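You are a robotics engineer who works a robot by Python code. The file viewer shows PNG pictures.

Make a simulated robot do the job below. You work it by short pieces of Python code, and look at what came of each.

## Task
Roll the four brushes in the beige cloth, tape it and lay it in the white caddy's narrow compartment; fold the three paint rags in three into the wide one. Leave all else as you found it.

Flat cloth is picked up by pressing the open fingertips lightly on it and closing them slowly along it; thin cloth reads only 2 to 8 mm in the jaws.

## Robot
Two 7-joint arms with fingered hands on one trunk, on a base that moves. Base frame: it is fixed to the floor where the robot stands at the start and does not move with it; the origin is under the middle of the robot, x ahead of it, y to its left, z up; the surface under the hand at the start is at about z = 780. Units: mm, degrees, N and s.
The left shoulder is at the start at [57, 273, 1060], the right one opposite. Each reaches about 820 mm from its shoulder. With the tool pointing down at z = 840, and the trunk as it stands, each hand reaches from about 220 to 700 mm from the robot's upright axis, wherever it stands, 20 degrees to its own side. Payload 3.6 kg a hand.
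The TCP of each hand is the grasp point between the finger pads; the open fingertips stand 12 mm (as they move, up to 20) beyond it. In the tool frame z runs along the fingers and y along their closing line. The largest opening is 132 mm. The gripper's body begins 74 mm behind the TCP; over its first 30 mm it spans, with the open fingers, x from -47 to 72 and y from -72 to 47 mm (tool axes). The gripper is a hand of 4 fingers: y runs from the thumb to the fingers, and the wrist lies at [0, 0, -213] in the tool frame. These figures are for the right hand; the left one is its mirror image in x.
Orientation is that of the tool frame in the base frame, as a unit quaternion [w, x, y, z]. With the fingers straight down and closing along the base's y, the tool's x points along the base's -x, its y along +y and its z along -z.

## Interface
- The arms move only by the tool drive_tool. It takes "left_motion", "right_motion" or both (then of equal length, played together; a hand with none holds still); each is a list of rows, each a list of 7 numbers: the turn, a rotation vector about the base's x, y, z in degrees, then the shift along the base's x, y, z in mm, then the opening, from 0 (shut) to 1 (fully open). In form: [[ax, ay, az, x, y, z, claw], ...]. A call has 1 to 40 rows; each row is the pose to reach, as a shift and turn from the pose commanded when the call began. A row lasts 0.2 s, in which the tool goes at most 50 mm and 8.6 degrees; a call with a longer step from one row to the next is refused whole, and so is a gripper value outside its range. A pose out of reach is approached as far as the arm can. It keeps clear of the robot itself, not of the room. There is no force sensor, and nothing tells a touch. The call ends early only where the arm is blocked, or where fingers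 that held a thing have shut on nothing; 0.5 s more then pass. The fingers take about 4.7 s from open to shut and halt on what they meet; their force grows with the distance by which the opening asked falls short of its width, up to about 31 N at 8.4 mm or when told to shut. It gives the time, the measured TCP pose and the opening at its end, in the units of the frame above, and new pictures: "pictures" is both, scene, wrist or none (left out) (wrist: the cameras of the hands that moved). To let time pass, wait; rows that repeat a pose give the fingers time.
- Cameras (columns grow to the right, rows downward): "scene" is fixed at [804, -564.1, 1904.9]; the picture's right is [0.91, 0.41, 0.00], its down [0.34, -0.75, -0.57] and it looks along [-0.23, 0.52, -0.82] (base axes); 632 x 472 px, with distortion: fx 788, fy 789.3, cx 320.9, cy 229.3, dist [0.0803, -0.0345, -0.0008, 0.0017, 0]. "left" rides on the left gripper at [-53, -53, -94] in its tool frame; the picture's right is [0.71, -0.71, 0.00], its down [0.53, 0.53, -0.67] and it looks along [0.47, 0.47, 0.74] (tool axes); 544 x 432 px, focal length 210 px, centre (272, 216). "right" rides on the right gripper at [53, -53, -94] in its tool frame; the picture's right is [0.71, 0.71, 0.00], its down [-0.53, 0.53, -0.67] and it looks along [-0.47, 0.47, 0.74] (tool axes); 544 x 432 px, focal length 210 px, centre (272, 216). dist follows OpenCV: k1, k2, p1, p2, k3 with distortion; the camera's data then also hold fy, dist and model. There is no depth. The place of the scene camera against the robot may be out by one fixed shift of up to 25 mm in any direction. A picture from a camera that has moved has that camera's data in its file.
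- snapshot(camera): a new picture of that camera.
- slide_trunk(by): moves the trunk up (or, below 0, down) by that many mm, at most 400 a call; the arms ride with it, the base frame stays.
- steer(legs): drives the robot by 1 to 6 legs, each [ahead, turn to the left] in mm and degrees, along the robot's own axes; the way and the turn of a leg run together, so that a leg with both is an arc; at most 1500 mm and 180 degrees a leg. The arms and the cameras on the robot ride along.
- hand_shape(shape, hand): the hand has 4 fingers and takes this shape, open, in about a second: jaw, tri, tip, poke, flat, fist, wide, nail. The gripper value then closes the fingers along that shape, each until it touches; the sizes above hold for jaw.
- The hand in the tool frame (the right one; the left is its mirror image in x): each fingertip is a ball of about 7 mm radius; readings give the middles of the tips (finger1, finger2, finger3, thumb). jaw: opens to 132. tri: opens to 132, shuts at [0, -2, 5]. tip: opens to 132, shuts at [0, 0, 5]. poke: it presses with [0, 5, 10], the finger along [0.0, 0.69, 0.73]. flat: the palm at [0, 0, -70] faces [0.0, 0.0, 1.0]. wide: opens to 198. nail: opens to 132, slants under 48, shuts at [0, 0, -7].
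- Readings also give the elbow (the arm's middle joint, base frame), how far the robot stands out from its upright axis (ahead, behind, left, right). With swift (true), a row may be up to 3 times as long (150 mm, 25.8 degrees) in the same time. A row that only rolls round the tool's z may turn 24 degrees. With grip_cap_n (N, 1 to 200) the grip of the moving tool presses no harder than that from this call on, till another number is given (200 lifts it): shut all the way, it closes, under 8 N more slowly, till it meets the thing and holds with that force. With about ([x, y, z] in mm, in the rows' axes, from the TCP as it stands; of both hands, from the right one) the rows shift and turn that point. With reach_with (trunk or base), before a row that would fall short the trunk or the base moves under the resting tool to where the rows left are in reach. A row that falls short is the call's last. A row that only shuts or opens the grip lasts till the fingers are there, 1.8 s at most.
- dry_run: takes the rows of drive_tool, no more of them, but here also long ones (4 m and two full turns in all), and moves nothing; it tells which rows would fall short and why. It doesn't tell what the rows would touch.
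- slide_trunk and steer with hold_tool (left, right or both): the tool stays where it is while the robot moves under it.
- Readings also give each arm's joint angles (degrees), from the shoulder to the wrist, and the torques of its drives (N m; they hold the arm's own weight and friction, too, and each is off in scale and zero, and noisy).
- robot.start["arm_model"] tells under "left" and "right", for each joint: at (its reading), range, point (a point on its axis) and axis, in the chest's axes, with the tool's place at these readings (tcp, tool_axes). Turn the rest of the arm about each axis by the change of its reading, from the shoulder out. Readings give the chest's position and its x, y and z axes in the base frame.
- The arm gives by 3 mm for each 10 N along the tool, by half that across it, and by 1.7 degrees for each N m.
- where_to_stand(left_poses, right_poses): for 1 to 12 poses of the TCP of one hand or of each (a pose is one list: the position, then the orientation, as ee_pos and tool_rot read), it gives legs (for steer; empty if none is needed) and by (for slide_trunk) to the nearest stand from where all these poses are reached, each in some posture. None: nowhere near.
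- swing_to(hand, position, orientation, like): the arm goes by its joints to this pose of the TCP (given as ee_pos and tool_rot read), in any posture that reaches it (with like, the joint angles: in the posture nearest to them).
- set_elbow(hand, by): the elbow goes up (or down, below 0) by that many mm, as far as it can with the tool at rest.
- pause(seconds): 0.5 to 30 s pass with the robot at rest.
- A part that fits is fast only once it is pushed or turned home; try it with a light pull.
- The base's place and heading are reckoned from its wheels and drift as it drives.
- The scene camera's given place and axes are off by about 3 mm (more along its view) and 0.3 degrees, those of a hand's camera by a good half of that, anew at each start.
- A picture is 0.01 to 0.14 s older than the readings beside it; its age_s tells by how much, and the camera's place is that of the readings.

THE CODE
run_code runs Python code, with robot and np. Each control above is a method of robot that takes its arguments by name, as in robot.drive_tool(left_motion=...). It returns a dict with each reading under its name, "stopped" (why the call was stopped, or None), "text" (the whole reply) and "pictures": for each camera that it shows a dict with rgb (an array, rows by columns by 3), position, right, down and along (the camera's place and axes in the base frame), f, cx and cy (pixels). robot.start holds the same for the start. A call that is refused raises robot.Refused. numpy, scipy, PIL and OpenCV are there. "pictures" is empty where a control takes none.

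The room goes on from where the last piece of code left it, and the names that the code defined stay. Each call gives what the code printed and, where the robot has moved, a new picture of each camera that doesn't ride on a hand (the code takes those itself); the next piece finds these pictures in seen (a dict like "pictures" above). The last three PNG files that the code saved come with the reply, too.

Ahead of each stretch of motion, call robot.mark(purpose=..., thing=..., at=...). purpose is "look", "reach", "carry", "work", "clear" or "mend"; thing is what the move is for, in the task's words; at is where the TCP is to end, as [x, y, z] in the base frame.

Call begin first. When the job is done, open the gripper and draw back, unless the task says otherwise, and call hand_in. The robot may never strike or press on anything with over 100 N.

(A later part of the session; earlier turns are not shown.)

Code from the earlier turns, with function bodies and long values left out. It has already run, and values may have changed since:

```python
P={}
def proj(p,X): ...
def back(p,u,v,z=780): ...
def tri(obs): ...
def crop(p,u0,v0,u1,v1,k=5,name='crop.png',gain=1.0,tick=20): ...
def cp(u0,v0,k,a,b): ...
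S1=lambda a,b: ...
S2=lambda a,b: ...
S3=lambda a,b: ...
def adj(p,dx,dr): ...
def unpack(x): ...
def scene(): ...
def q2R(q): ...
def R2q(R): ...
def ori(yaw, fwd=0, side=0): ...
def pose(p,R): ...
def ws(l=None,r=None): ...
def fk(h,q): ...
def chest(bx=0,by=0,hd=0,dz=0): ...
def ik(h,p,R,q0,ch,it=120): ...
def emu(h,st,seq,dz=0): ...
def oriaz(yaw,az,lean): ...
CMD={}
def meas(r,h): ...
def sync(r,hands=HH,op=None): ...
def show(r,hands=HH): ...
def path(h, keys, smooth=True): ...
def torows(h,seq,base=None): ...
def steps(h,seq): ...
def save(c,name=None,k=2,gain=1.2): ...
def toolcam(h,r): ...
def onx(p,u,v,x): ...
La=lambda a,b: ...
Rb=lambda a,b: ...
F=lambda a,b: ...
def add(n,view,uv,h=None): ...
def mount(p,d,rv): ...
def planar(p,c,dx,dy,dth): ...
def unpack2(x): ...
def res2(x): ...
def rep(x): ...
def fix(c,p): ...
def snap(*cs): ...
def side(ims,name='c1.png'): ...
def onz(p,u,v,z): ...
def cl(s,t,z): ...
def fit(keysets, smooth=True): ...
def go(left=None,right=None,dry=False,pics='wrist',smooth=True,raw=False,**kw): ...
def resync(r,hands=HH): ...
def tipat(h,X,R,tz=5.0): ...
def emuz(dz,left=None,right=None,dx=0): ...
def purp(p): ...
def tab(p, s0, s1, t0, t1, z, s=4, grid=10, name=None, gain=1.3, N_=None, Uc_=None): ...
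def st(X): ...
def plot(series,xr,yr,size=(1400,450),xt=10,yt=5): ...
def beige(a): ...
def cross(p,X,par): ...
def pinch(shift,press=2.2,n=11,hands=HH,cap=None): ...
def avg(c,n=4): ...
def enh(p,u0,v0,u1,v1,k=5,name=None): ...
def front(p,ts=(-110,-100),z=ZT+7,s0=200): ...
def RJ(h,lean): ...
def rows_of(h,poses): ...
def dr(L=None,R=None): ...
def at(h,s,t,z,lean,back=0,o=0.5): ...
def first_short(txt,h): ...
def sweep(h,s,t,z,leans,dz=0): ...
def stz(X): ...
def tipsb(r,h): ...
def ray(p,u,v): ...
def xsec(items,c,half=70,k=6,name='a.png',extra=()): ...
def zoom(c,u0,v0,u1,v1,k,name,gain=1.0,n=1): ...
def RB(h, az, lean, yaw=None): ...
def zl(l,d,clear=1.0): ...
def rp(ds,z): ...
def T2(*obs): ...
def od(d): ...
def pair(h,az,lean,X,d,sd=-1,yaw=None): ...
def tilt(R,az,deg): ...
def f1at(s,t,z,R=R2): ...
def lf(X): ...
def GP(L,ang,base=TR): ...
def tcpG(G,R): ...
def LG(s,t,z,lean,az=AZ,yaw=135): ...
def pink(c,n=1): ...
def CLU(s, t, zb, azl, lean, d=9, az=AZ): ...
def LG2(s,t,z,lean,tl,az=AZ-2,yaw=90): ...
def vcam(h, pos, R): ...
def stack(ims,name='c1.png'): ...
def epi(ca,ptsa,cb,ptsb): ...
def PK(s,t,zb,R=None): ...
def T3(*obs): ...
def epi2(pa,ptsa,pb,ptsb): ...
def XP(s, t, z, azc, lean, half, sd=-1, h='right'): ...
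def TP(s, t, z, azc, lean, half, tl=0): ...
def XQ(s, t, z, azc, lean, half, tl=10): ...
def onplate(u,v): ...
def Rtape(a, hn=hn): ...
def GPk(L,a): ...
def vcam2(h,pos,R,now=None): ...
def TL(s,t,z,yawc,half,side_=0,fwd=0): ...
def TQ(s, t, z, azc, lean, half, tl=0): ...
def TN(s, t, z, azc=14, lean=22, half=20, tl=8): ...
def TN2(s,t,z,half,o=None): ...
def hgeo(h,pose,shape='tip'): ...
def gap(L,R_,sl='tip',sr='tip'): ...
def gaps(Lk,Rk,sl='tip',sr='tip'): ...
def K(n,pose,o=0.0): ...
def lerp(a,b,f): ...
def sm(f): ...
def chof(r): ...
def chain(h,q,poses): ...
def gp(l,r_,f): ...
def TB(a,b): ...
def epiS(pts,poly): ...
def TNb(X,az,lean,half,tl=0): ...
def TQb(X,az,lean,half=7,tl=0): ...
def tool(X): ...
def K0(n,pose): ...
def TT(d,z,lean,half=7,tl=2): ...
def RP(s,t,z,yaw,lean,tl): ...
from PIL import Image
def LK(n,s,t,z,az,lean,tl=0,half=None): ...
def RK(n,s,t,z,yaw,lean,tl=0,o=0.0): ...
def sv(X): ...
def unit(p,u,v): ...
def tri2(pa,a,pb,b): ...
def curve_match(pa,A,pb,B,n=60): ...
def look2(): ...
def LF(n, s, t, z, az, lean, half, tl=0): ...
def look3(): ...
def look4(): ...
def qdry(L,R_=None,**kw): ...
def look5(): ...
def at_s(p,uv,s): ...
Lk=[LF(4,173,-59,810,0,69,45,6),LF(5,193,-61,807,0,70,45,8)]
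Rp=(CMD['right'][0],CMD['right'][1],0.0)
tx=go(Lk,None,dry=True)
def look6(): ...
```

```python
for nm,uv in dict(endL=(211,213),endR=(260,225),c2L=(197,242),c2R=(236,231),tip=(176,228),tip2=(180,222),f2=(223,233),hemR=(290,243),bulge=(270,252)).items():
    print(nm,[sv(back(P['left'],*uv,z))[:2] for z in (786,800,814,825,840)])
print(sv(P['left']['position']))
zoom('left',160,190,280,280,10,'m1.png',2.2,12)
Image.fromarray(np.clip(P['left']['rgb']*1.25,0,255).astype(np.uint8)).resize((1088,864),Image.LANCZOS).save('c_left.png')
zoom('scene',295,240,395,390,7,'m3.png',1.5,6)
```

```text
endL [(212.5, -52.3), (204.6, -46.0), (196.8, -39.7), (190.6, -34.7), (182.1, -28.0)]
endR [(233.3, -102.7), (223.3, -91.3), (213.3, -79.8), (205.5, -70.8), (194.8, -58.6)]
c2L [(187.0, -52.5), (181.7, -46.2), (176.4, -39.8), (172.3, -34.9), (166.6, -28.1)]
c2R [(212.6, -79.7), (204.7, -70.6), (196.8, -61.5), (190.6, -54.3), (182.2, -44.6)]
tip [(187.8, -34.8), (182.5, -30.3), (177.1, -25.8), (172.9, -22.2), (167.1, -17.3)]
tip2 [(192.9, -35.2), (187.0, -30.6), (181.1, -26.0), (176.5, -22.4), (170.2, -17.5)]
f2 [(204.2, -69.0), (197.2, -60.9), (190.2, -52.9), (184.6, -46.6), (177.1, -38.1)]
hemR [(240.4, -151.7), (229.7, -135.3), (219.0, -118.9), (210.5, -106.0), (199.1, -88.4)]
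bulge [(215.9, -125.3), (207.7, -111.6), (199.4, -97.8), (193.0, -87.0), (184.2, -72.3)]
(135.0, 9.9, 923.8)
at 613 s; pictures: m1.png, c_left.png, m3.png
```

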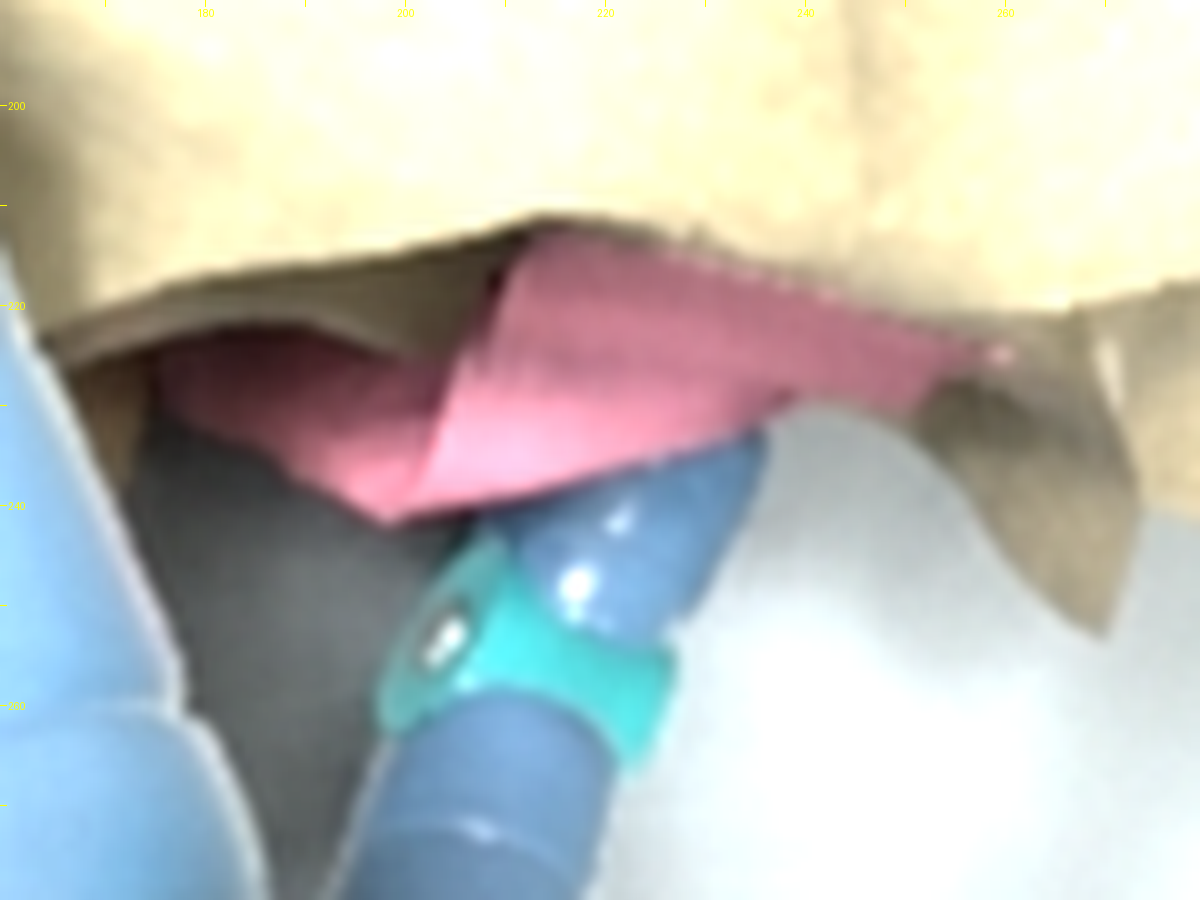

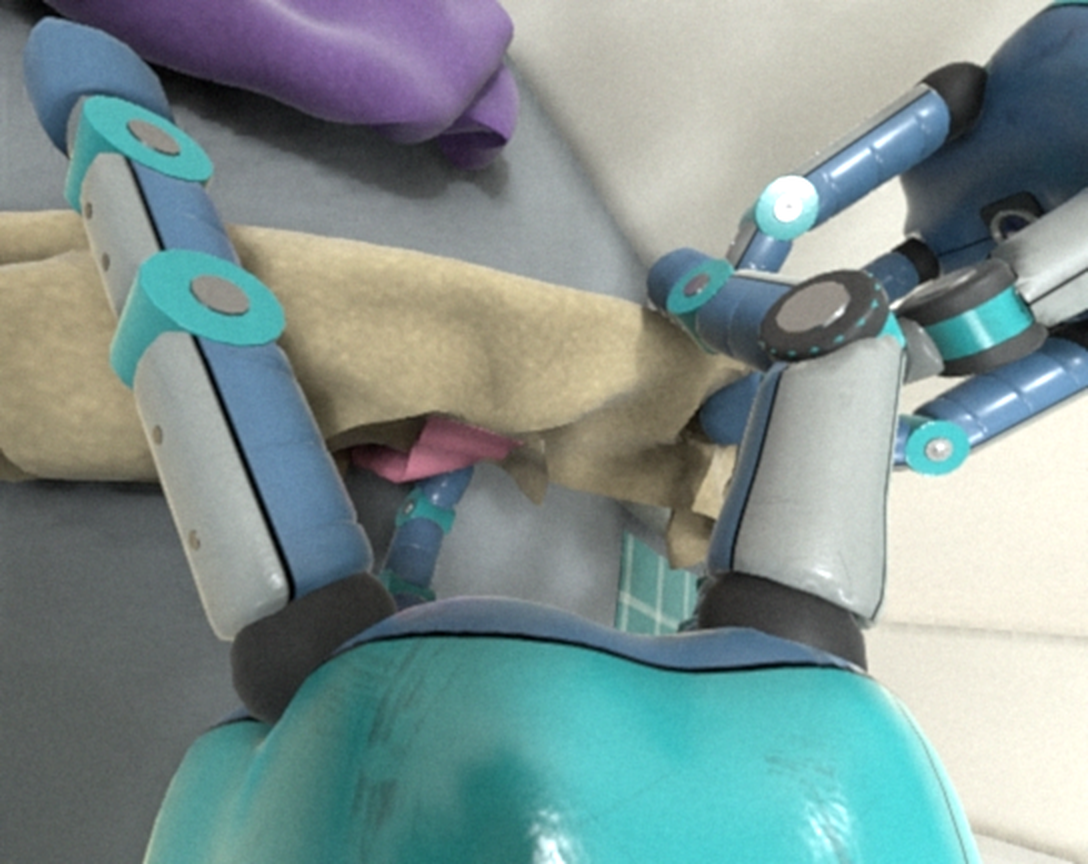

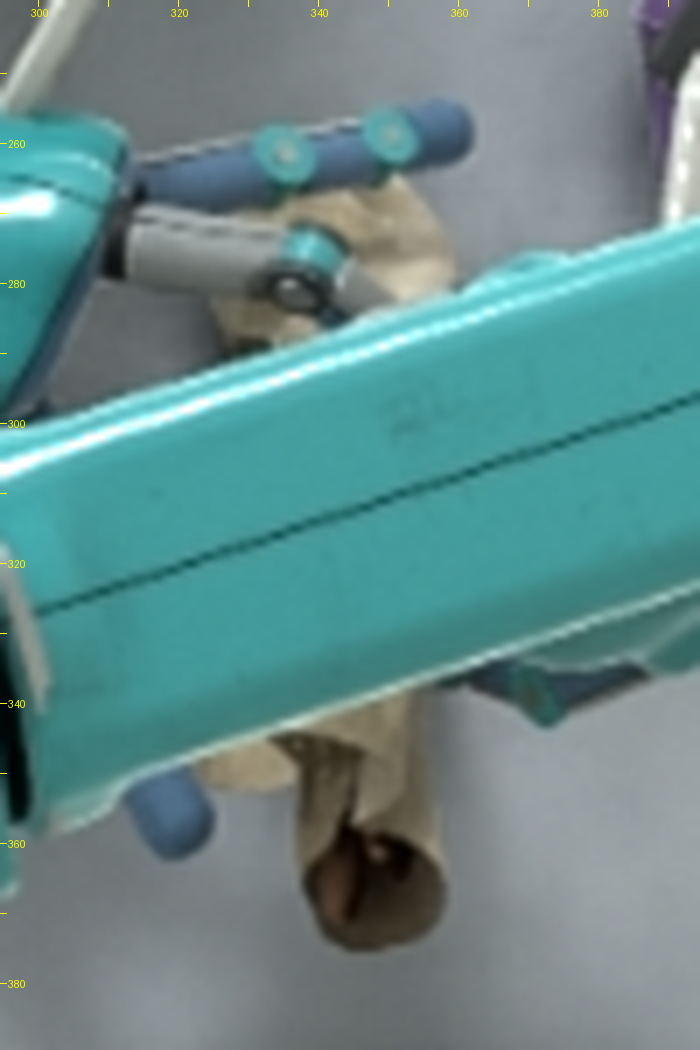

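```python
Lk=[LF(3,182,-60,803,0,69,45,7),LF(5,150,-48,803,0,66,45,4)]
tx=go(Lk,None,dry=True)
if tx.startswith('every'):
    robot.mark(purpose='mend',thing='tape folded slantwise under the roll',at=[float(x) for x in Lk[-1][1]])
    PLb=P['left']
    r=go(Lk,None,pics='none'); snap()
    zoom('left',140,130,330,280,6,'m1.png',2.0,10)
    zoom('right',170,0,380,190,5,'m2.png',1.9,4)
```

```text
8 rows {'left': (np.float64(7.8), np.float64(0.8))}
every row is in reach
left fingertips at the last pose, as now bent (base frame): [[564.0, 79.0, 842.0], [570.0, -20.0, 803.0], [584.0, -111.0, 856.0], [605.0, -10.0, 883.0]]
t 614.7 stopped None
left pos [582.7 -15.3 844.9] d [ 0.5 -0.2 -0.9] rot err [ 0.1  0.2 -0.1] w 74.9 q [ 121.   10.  -93.  107. -137.   97.  127.] tq [12.33, 6.04, 4.64, -1.14, -0.31, 0.31, 0.08]
   tips [[-95.9, 0.1, -9.2], [0.3, 44.4, 4.9], [95.7, 0.5, -9.0], [0.5, -44.5, 4.9]]
at 615 s; pictures: scene, m1.png, m2.png
```

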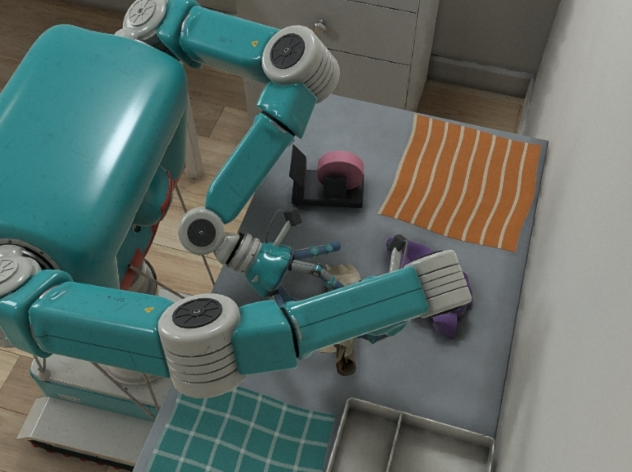

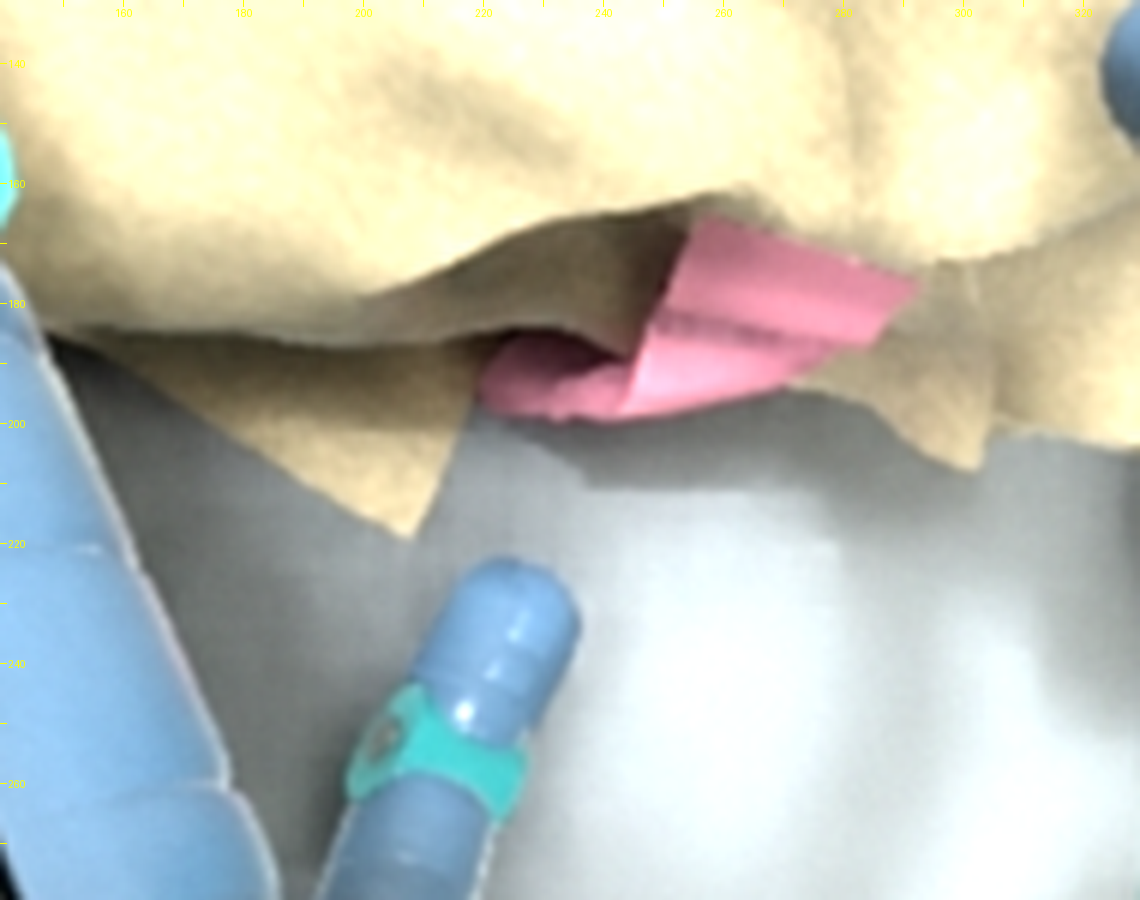

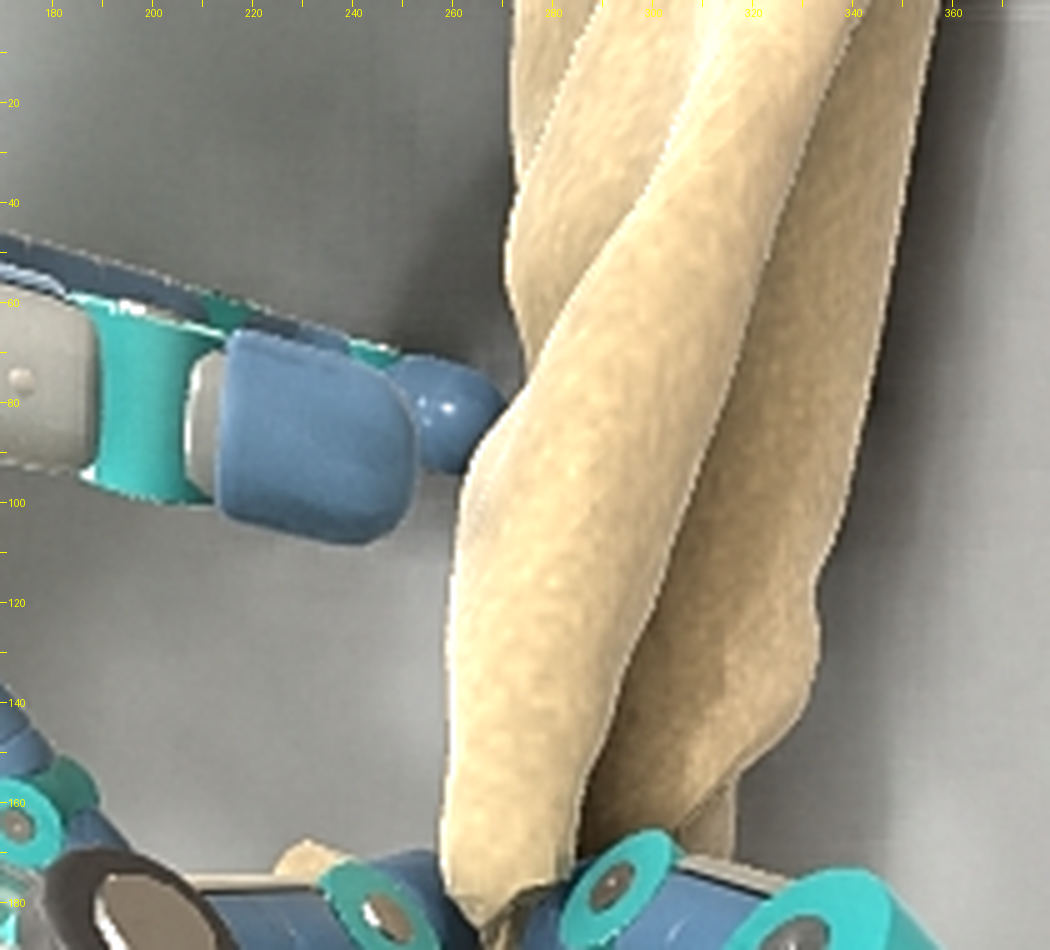

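```python
for nm,a,b in (('endL',(212,213),(255.5,165.5)),('endR',(260,225),(292,177.5)),('c2L',(197,242),(243,198.5)),('tip',(175,227),(219,194)),('foldtip',(203,226),(245,189.5)),('bulge',(270,253),(302,207.5)),('foldtop',(187,222),(229,184)),('c1R',(251,231),(284,187))):
    X,e,k=tri2(PLb,a,P['left'],b); print(nm,sv(X),round(e,1))
for uv in ((208,219),(219,194),(155,187)): print(uv,[sv(back(P['left'],*uv,z))[:2] for z in (786,795,805)])
zoom('left',205,160,305,215,12,'m1.png',2.3,16)
zoom('scene',305,240,395,390,7,'m3.png',1.5,6)
Image.fromarray(np.clip(P['left']['rgb']*1.25,0,255).astype(np.uint8)).resize((1088,864),Image.LANCZOS).save('c_left.png')
```

```text
endL (182.0, -27.8, 840.8) 0.5
endR (187.2, -49.4, 850.2) 1.3
c2L (177.1, -41.8, 812.3) 2.2
tip (196.7, -42.2, 763.5) 2.1
foldtip (193.7, -46.7, 799.0) 2.3
bulge (184.2, -73.9, 839.3) 1.0
foldtop (192.9, -36.9, 792.1) 0.5
c1R (190.2, -56.4, 835.9) 0.7
(208, 219) [(160.9, -36.9), (157.2, -33.6), (153.0, -30.0)]
(219, 194) [(183.6, -35.4), (178.4, -32.3), (172.6, -28.8)]
(155, 187) [(159.7, 3.5), (156.0, 4.2), (151.9, 5.0)]
at 615 s; pictures: m1.png, m3.png, c_left.png
```

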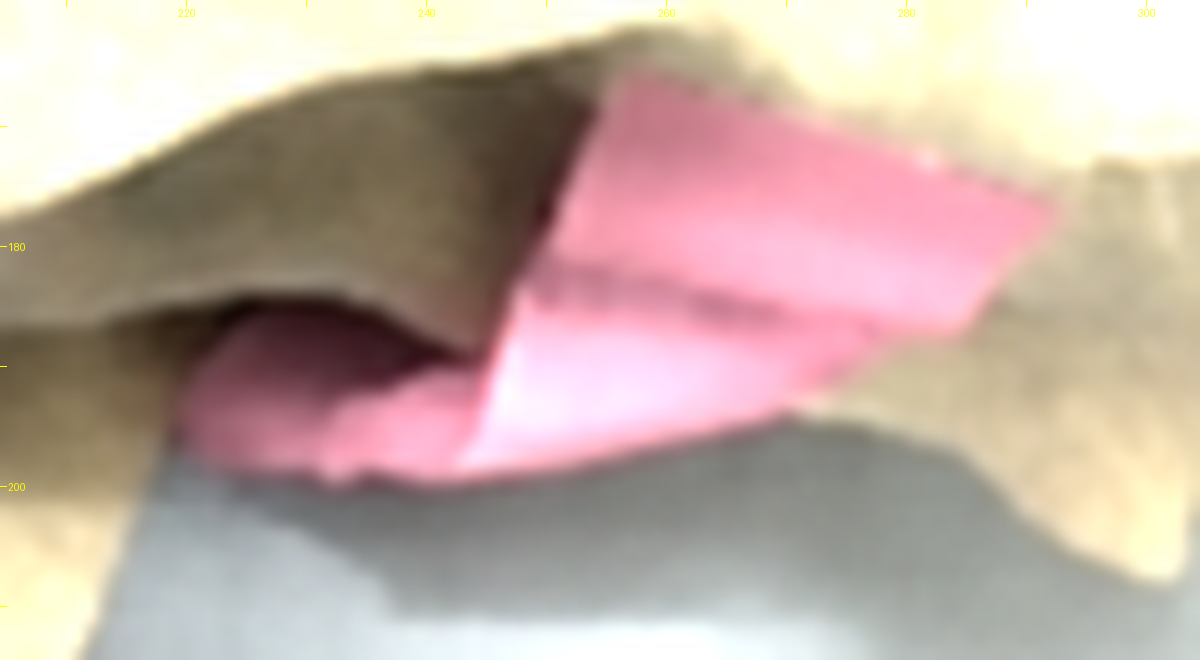

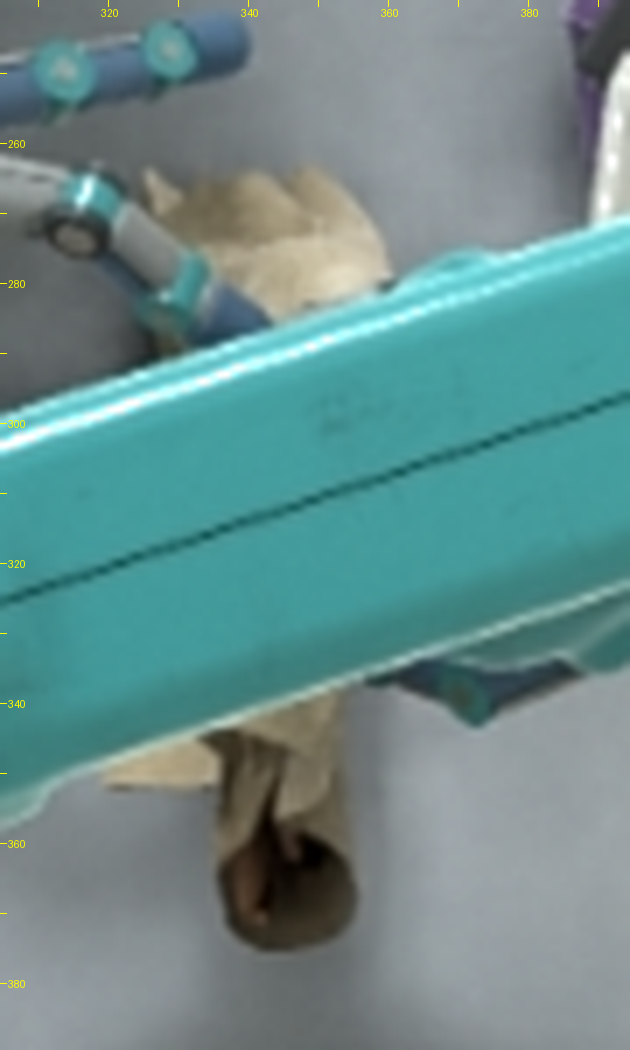

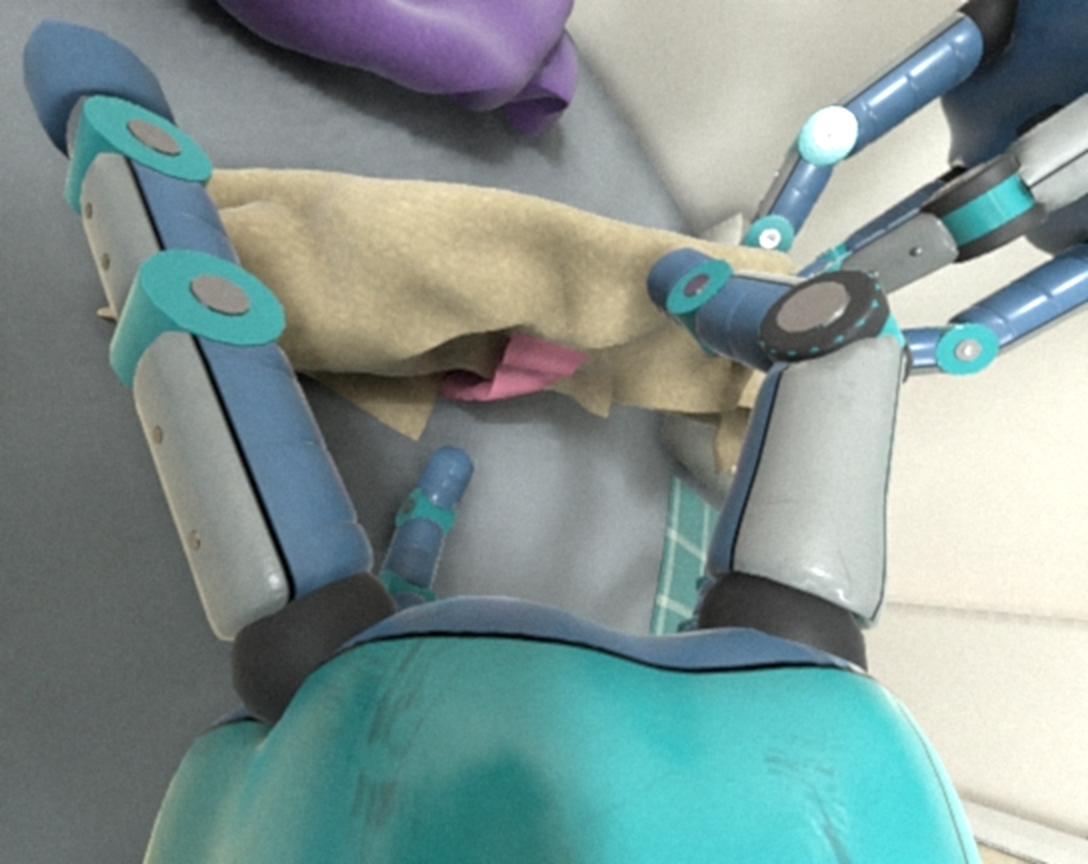

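```python
Lk=[LF(5,150,-24,799,-6,60,55,2),LF(4,167,-22,795,-8,57,55,2),LF(3,167,-22,790.3,-8,57,55,2)]
Lk2=Lk+[LF(8,128,-12,790.3,-8,55,55,2),LF(6,112,10,790.3,-8,55,55,2)]
Rp=(CMD['right'][0],CMD['right'][1],0.0)
print([round(gap(k[1:],Rp,'tip','jaw')[0],1) for k in Lk2])
print(qdry(Lk2)[:200])
tx=qdry(Lk)
if tx.startswith('every'):
    robot.mark(purpose='mend',thing='loose corner of the beige cloth caught by the tape',at=[float(x) for x in Lk[-1][1]])
    r=go(Lk,None,pics='none'); snap()
    zoom('left',110,140,330,320,5,'m1.png',2.0,6)
    print(sv(r['left_ee_pos']) if 'left_ee_pos' in r else [k for k in r.keys()])
```

```text
[32.7, 24.6, 25.8, 48.3, 73.3]
every row is in reach
left fingertips at the last pose, as now bent (base frame): [[548.0, 131.0, 839.0], [531.0, 34.0, 799.0], [541.0, -61.0, 847.0], [582.0, 35.0, 871.0]]
t 617.6 stopped None
left pos [609.    8.7 839.9] d [ 0.4 -0.3  1.1] rot err [-0.2  0.1  0.1] w 93.2 q [ 118.   21.  -92.  109. -135.   82.  114.] tq [11.29, 4.16, 4.42, -1.56, -0.11, 0.09, 0.12]
   tips [[-95.9, 0.1, -9.2], [0.1, 53.1, 5.3], [95.7, 0.5, -9.0], [0.1, -54.9, 5.2]]
(193.5, -24.3, 839.9)
at 618 s; pictures: scene, m1.png
```

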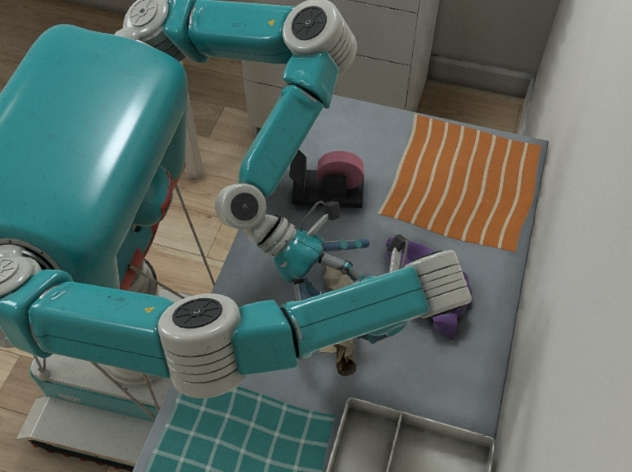

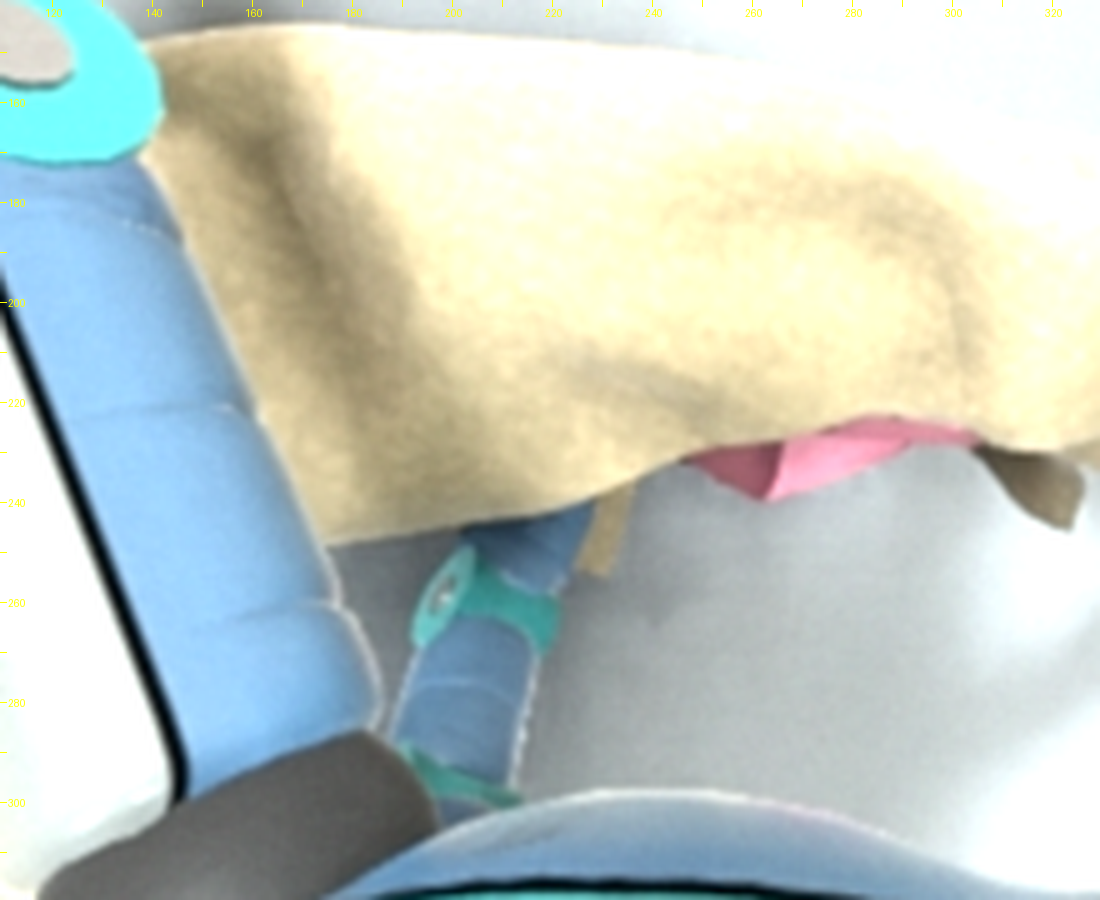

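```python
Lk=[LF(9,132,-16,790.0,-8,55,55,2)]
Rk=[RK(9,221,-96,885,8,30,10)]
tx=qdry(Lk,Rk); print(tx[:60])
if tx.startswith('every'):
    robot.mark(purpose='mend',thing='loose corner of the beige cloth caught by the tape',at=[float(x) for x in Lk[-1][1]])
    r=go(Lk,Rk,pics='none'); snap()
    zoom('left',110,110,360,310,5,'m1.png',1.7,6)
    zoom('right',150,0,380,190,5,'m2.png',1.9,4)
```

```text
every row is in reach
left fingertips at the last pose, as n
t 620.7 stopped None
left pos [575.7  11.5 839.3] d [0.8 0.5 1.7] rot err [-0.   0.2  0. ] w 94.0 q [ 119.   22.  -90.  115. -132.   86.  117.] tq [10.05, 3.71, 3.26, -0.3, 0.55, -0.13, 0.13]
   tips [[-95.9, 0.1, -9.2], [0.1, 53.6, 5.7], [95.7, 0.5, -9.0], [0.1, -54.9, 5.2]]
right pos [645.2 -59.6 884.9] d [ 0.9 -0.1 -0.1] rot err [ 0.  -0.  -0.2] w 7.0 q [ 115.   38.  -99.   53.  142. -108.   76.] tq [19.56, 5.16, 2.57, -1.95, 0.25, -0.2, 0.03]
   tips [[7.8, 0.3, 3.8], [-0.2, 9.8, 5.0], [-7.0, 0.1, 4.4], [0.1, -9.7, 5.1]]
at 621 s; pictures: scene, m1.png, m2.png
```

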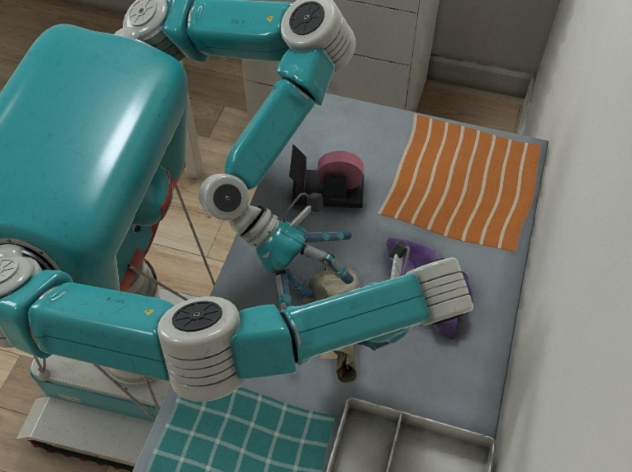

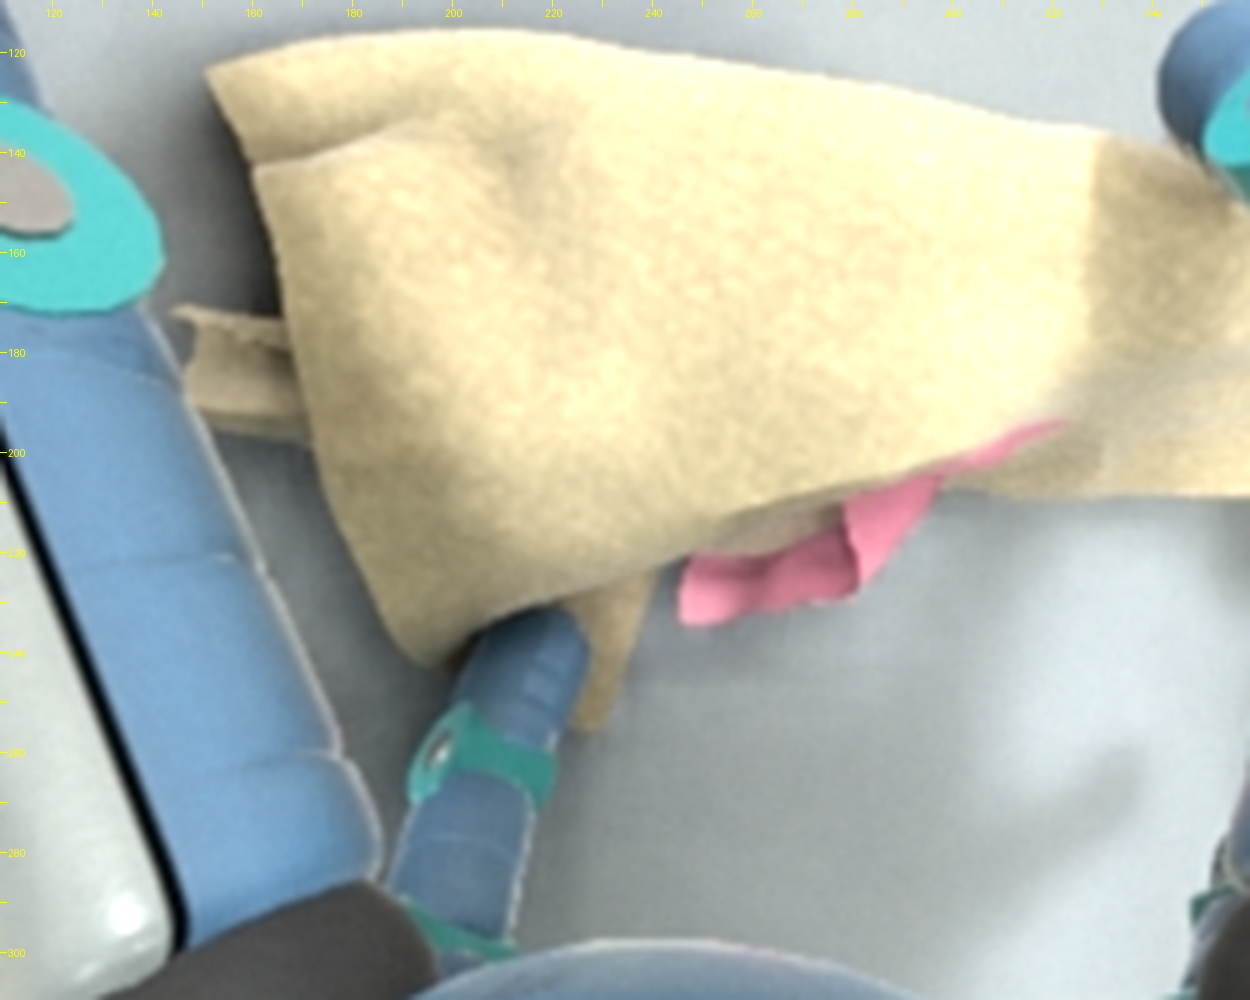

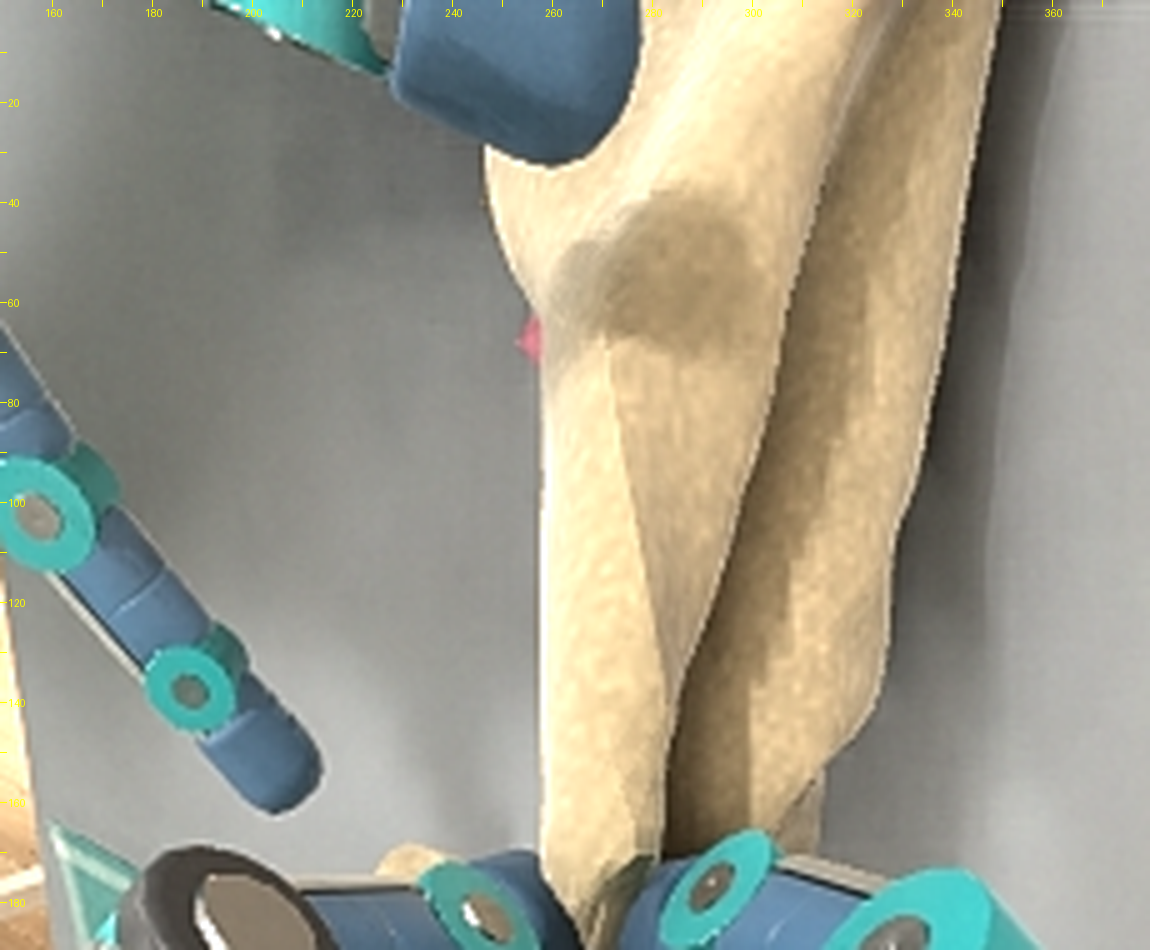

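```python
zoom('left',225,180,335,250,11,'m1.png',1.9,16)
for nm,uv in dict(tip=(246,234),tip2=(247,221),c2L=(281,229),c1L=(279,211),c1R=(297,206),endR=(322,194),corner=(230,255),edge=(240,225),hem=(340,209)).items():
    print(nm,[sv(back(P['left'],*uv,z))[:2] for z in (786,800,814,828,842)])
X,e,k=tri2(P['left'],(281,229),P['right'],(252,68)); print(sv(X),e)
X,e,k=tri2(P['left'],(322,194),P['right'],(252,68)); print(sv(X),e)
X,e,k=tri2(P['left'],(246,234),P['right'],(252,68)); print(sv(X),e)
print(sv(P['left']['position']))
zoom('scene',295,240,395,390,7,'m3.png',1.5,6)
```

```text
tip [(147.8, -37.5), (145.4, -29.7), (143.1, -21.9), (140.8, -14.1), (138.4, -6.3)]
tip2 [(157.8, -34.2), (154.5, -26.7), (151.2, -19.2), (148.0, -11.7), (144.7, -4.2)]
c2L [(165.0, -70.0), (161.0, -59.1), (157.1, -48.2), (153.1, -37.3), (149.2, -26.5)]
c1L [(179.2, -61.5), (173.9, -51.4), (168.6, -41.3), (163.3, -31.3), (158.0, -21.2)]
c1R [(193.1, -80.1), (186.5, -68.3), (179.9, -56.4), (173.3, -44.6), (166.7, -32.8)]
endR [(221.2, -108.8), (211.9, -94.3), (202.7, -79.8), (193.4, -65.2), (184.2, -50.7)]
corner [(128.0, -30.6), (127.5, -23.5), (127.1, -16.3), (126.6, -9.2), (126.1, -2.0)]
edge [(152.4, -29.6), (149.6, -22.5), (146.8, -15.5), (144.1, -8.4), (141.3, -1.4)]
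hem [(219.8, -144.2), (210.6, -126.4), (201.5, -108.5), (192.4, -90.6), (183.3, -72.7)]
(155.0, -43.4, 820.7) 0.7661457503285417
(177.0, -40.8, 852.5) 1.8079665587167715
(143.2, -39.3, 795.9) 14.606013086026879
(123.1, 45.3, 934.4)
at 621 s; pictures: m1.png, m3.png
```

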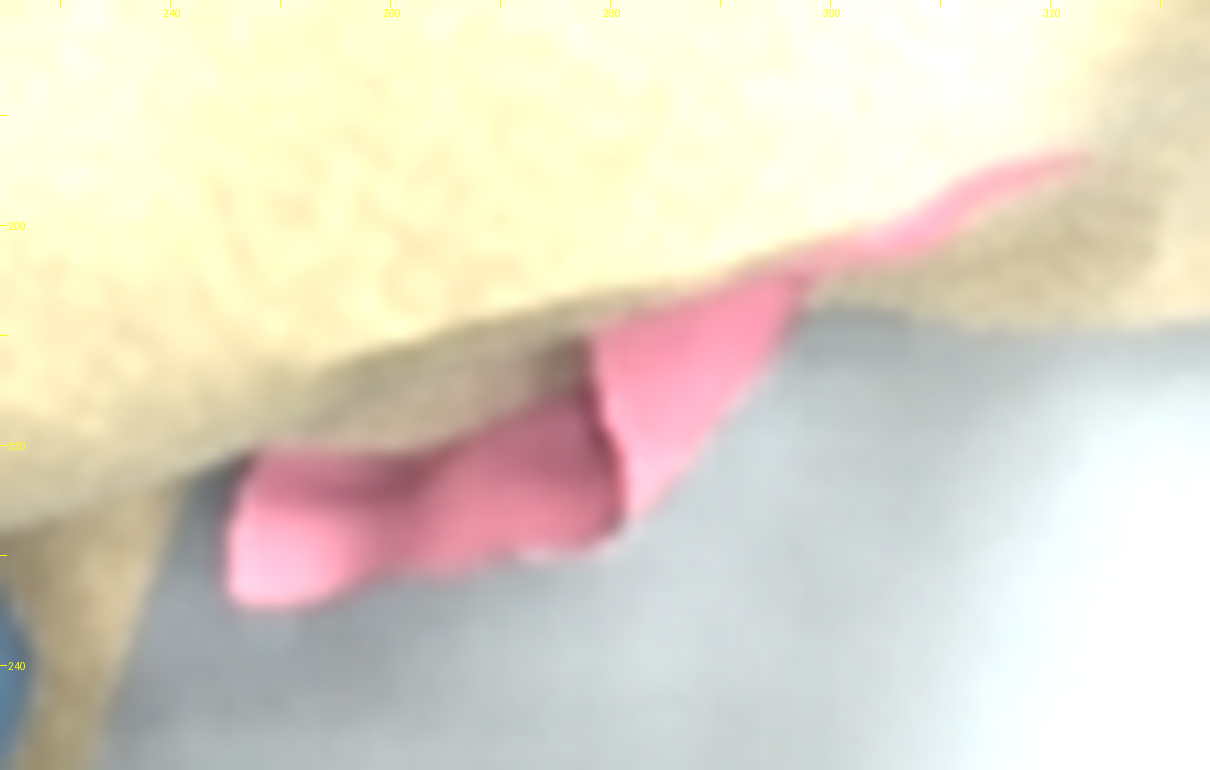

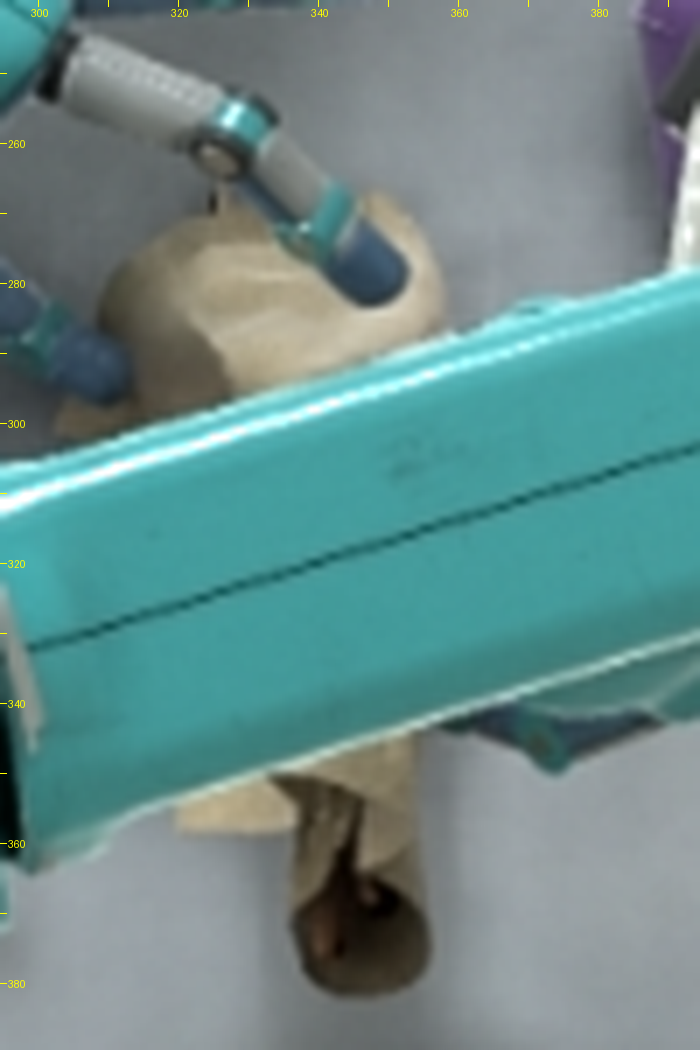

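```python
PLb=P['left']
Lk=[LF(2,129,-16,795,-8,56,54,2),LF(4,112,-28,799,-6,58,48,3),LF(4,116,-48,801,-4,62,45,4)]
tx=qdry(Lk); print(tx[:160])
if tx.startswith('every'):
    robot.mark(purpose='mend',thing='tape folded slantwise under the roll',at=[float(x) for x in Lk[-1][1]])
    r=go(Lk,None,pics='none'); snap()
    zoom('left',170,120,340,260,7,'m1.png',1.8,10)
    zoom('right',180,0,340,160,6,'m2.png',1.8,6)
```

```text
every row is in reach
left fingertips at the last pose, as now bent (base frame): [[540.0, 76.0, 840.0], [531.0, -24.0, 792.0], [547.0, -116.0, 854.0], [582.0, 
t 623.1 stopped None
left pos [551.6 -20.  842.1] d [-0.  -0.2 -0.6] rot err [-0.2  0.2 -0. ] w 75.3 q [ 121.   12.  -91.  113. -134.   96.  128.] tq [10.66, 5.52, 4.5, -1.28, -0.36, 0.31, 0.17]
   tips [[-95.9, 0.1, -9.2], [0.5, 44.1, 4.9], [94.7, 0.4, -8.3], [-0.4, -45.0, 4.3]]
at 625 s; pictures: scene, m1.png, m2.png
```

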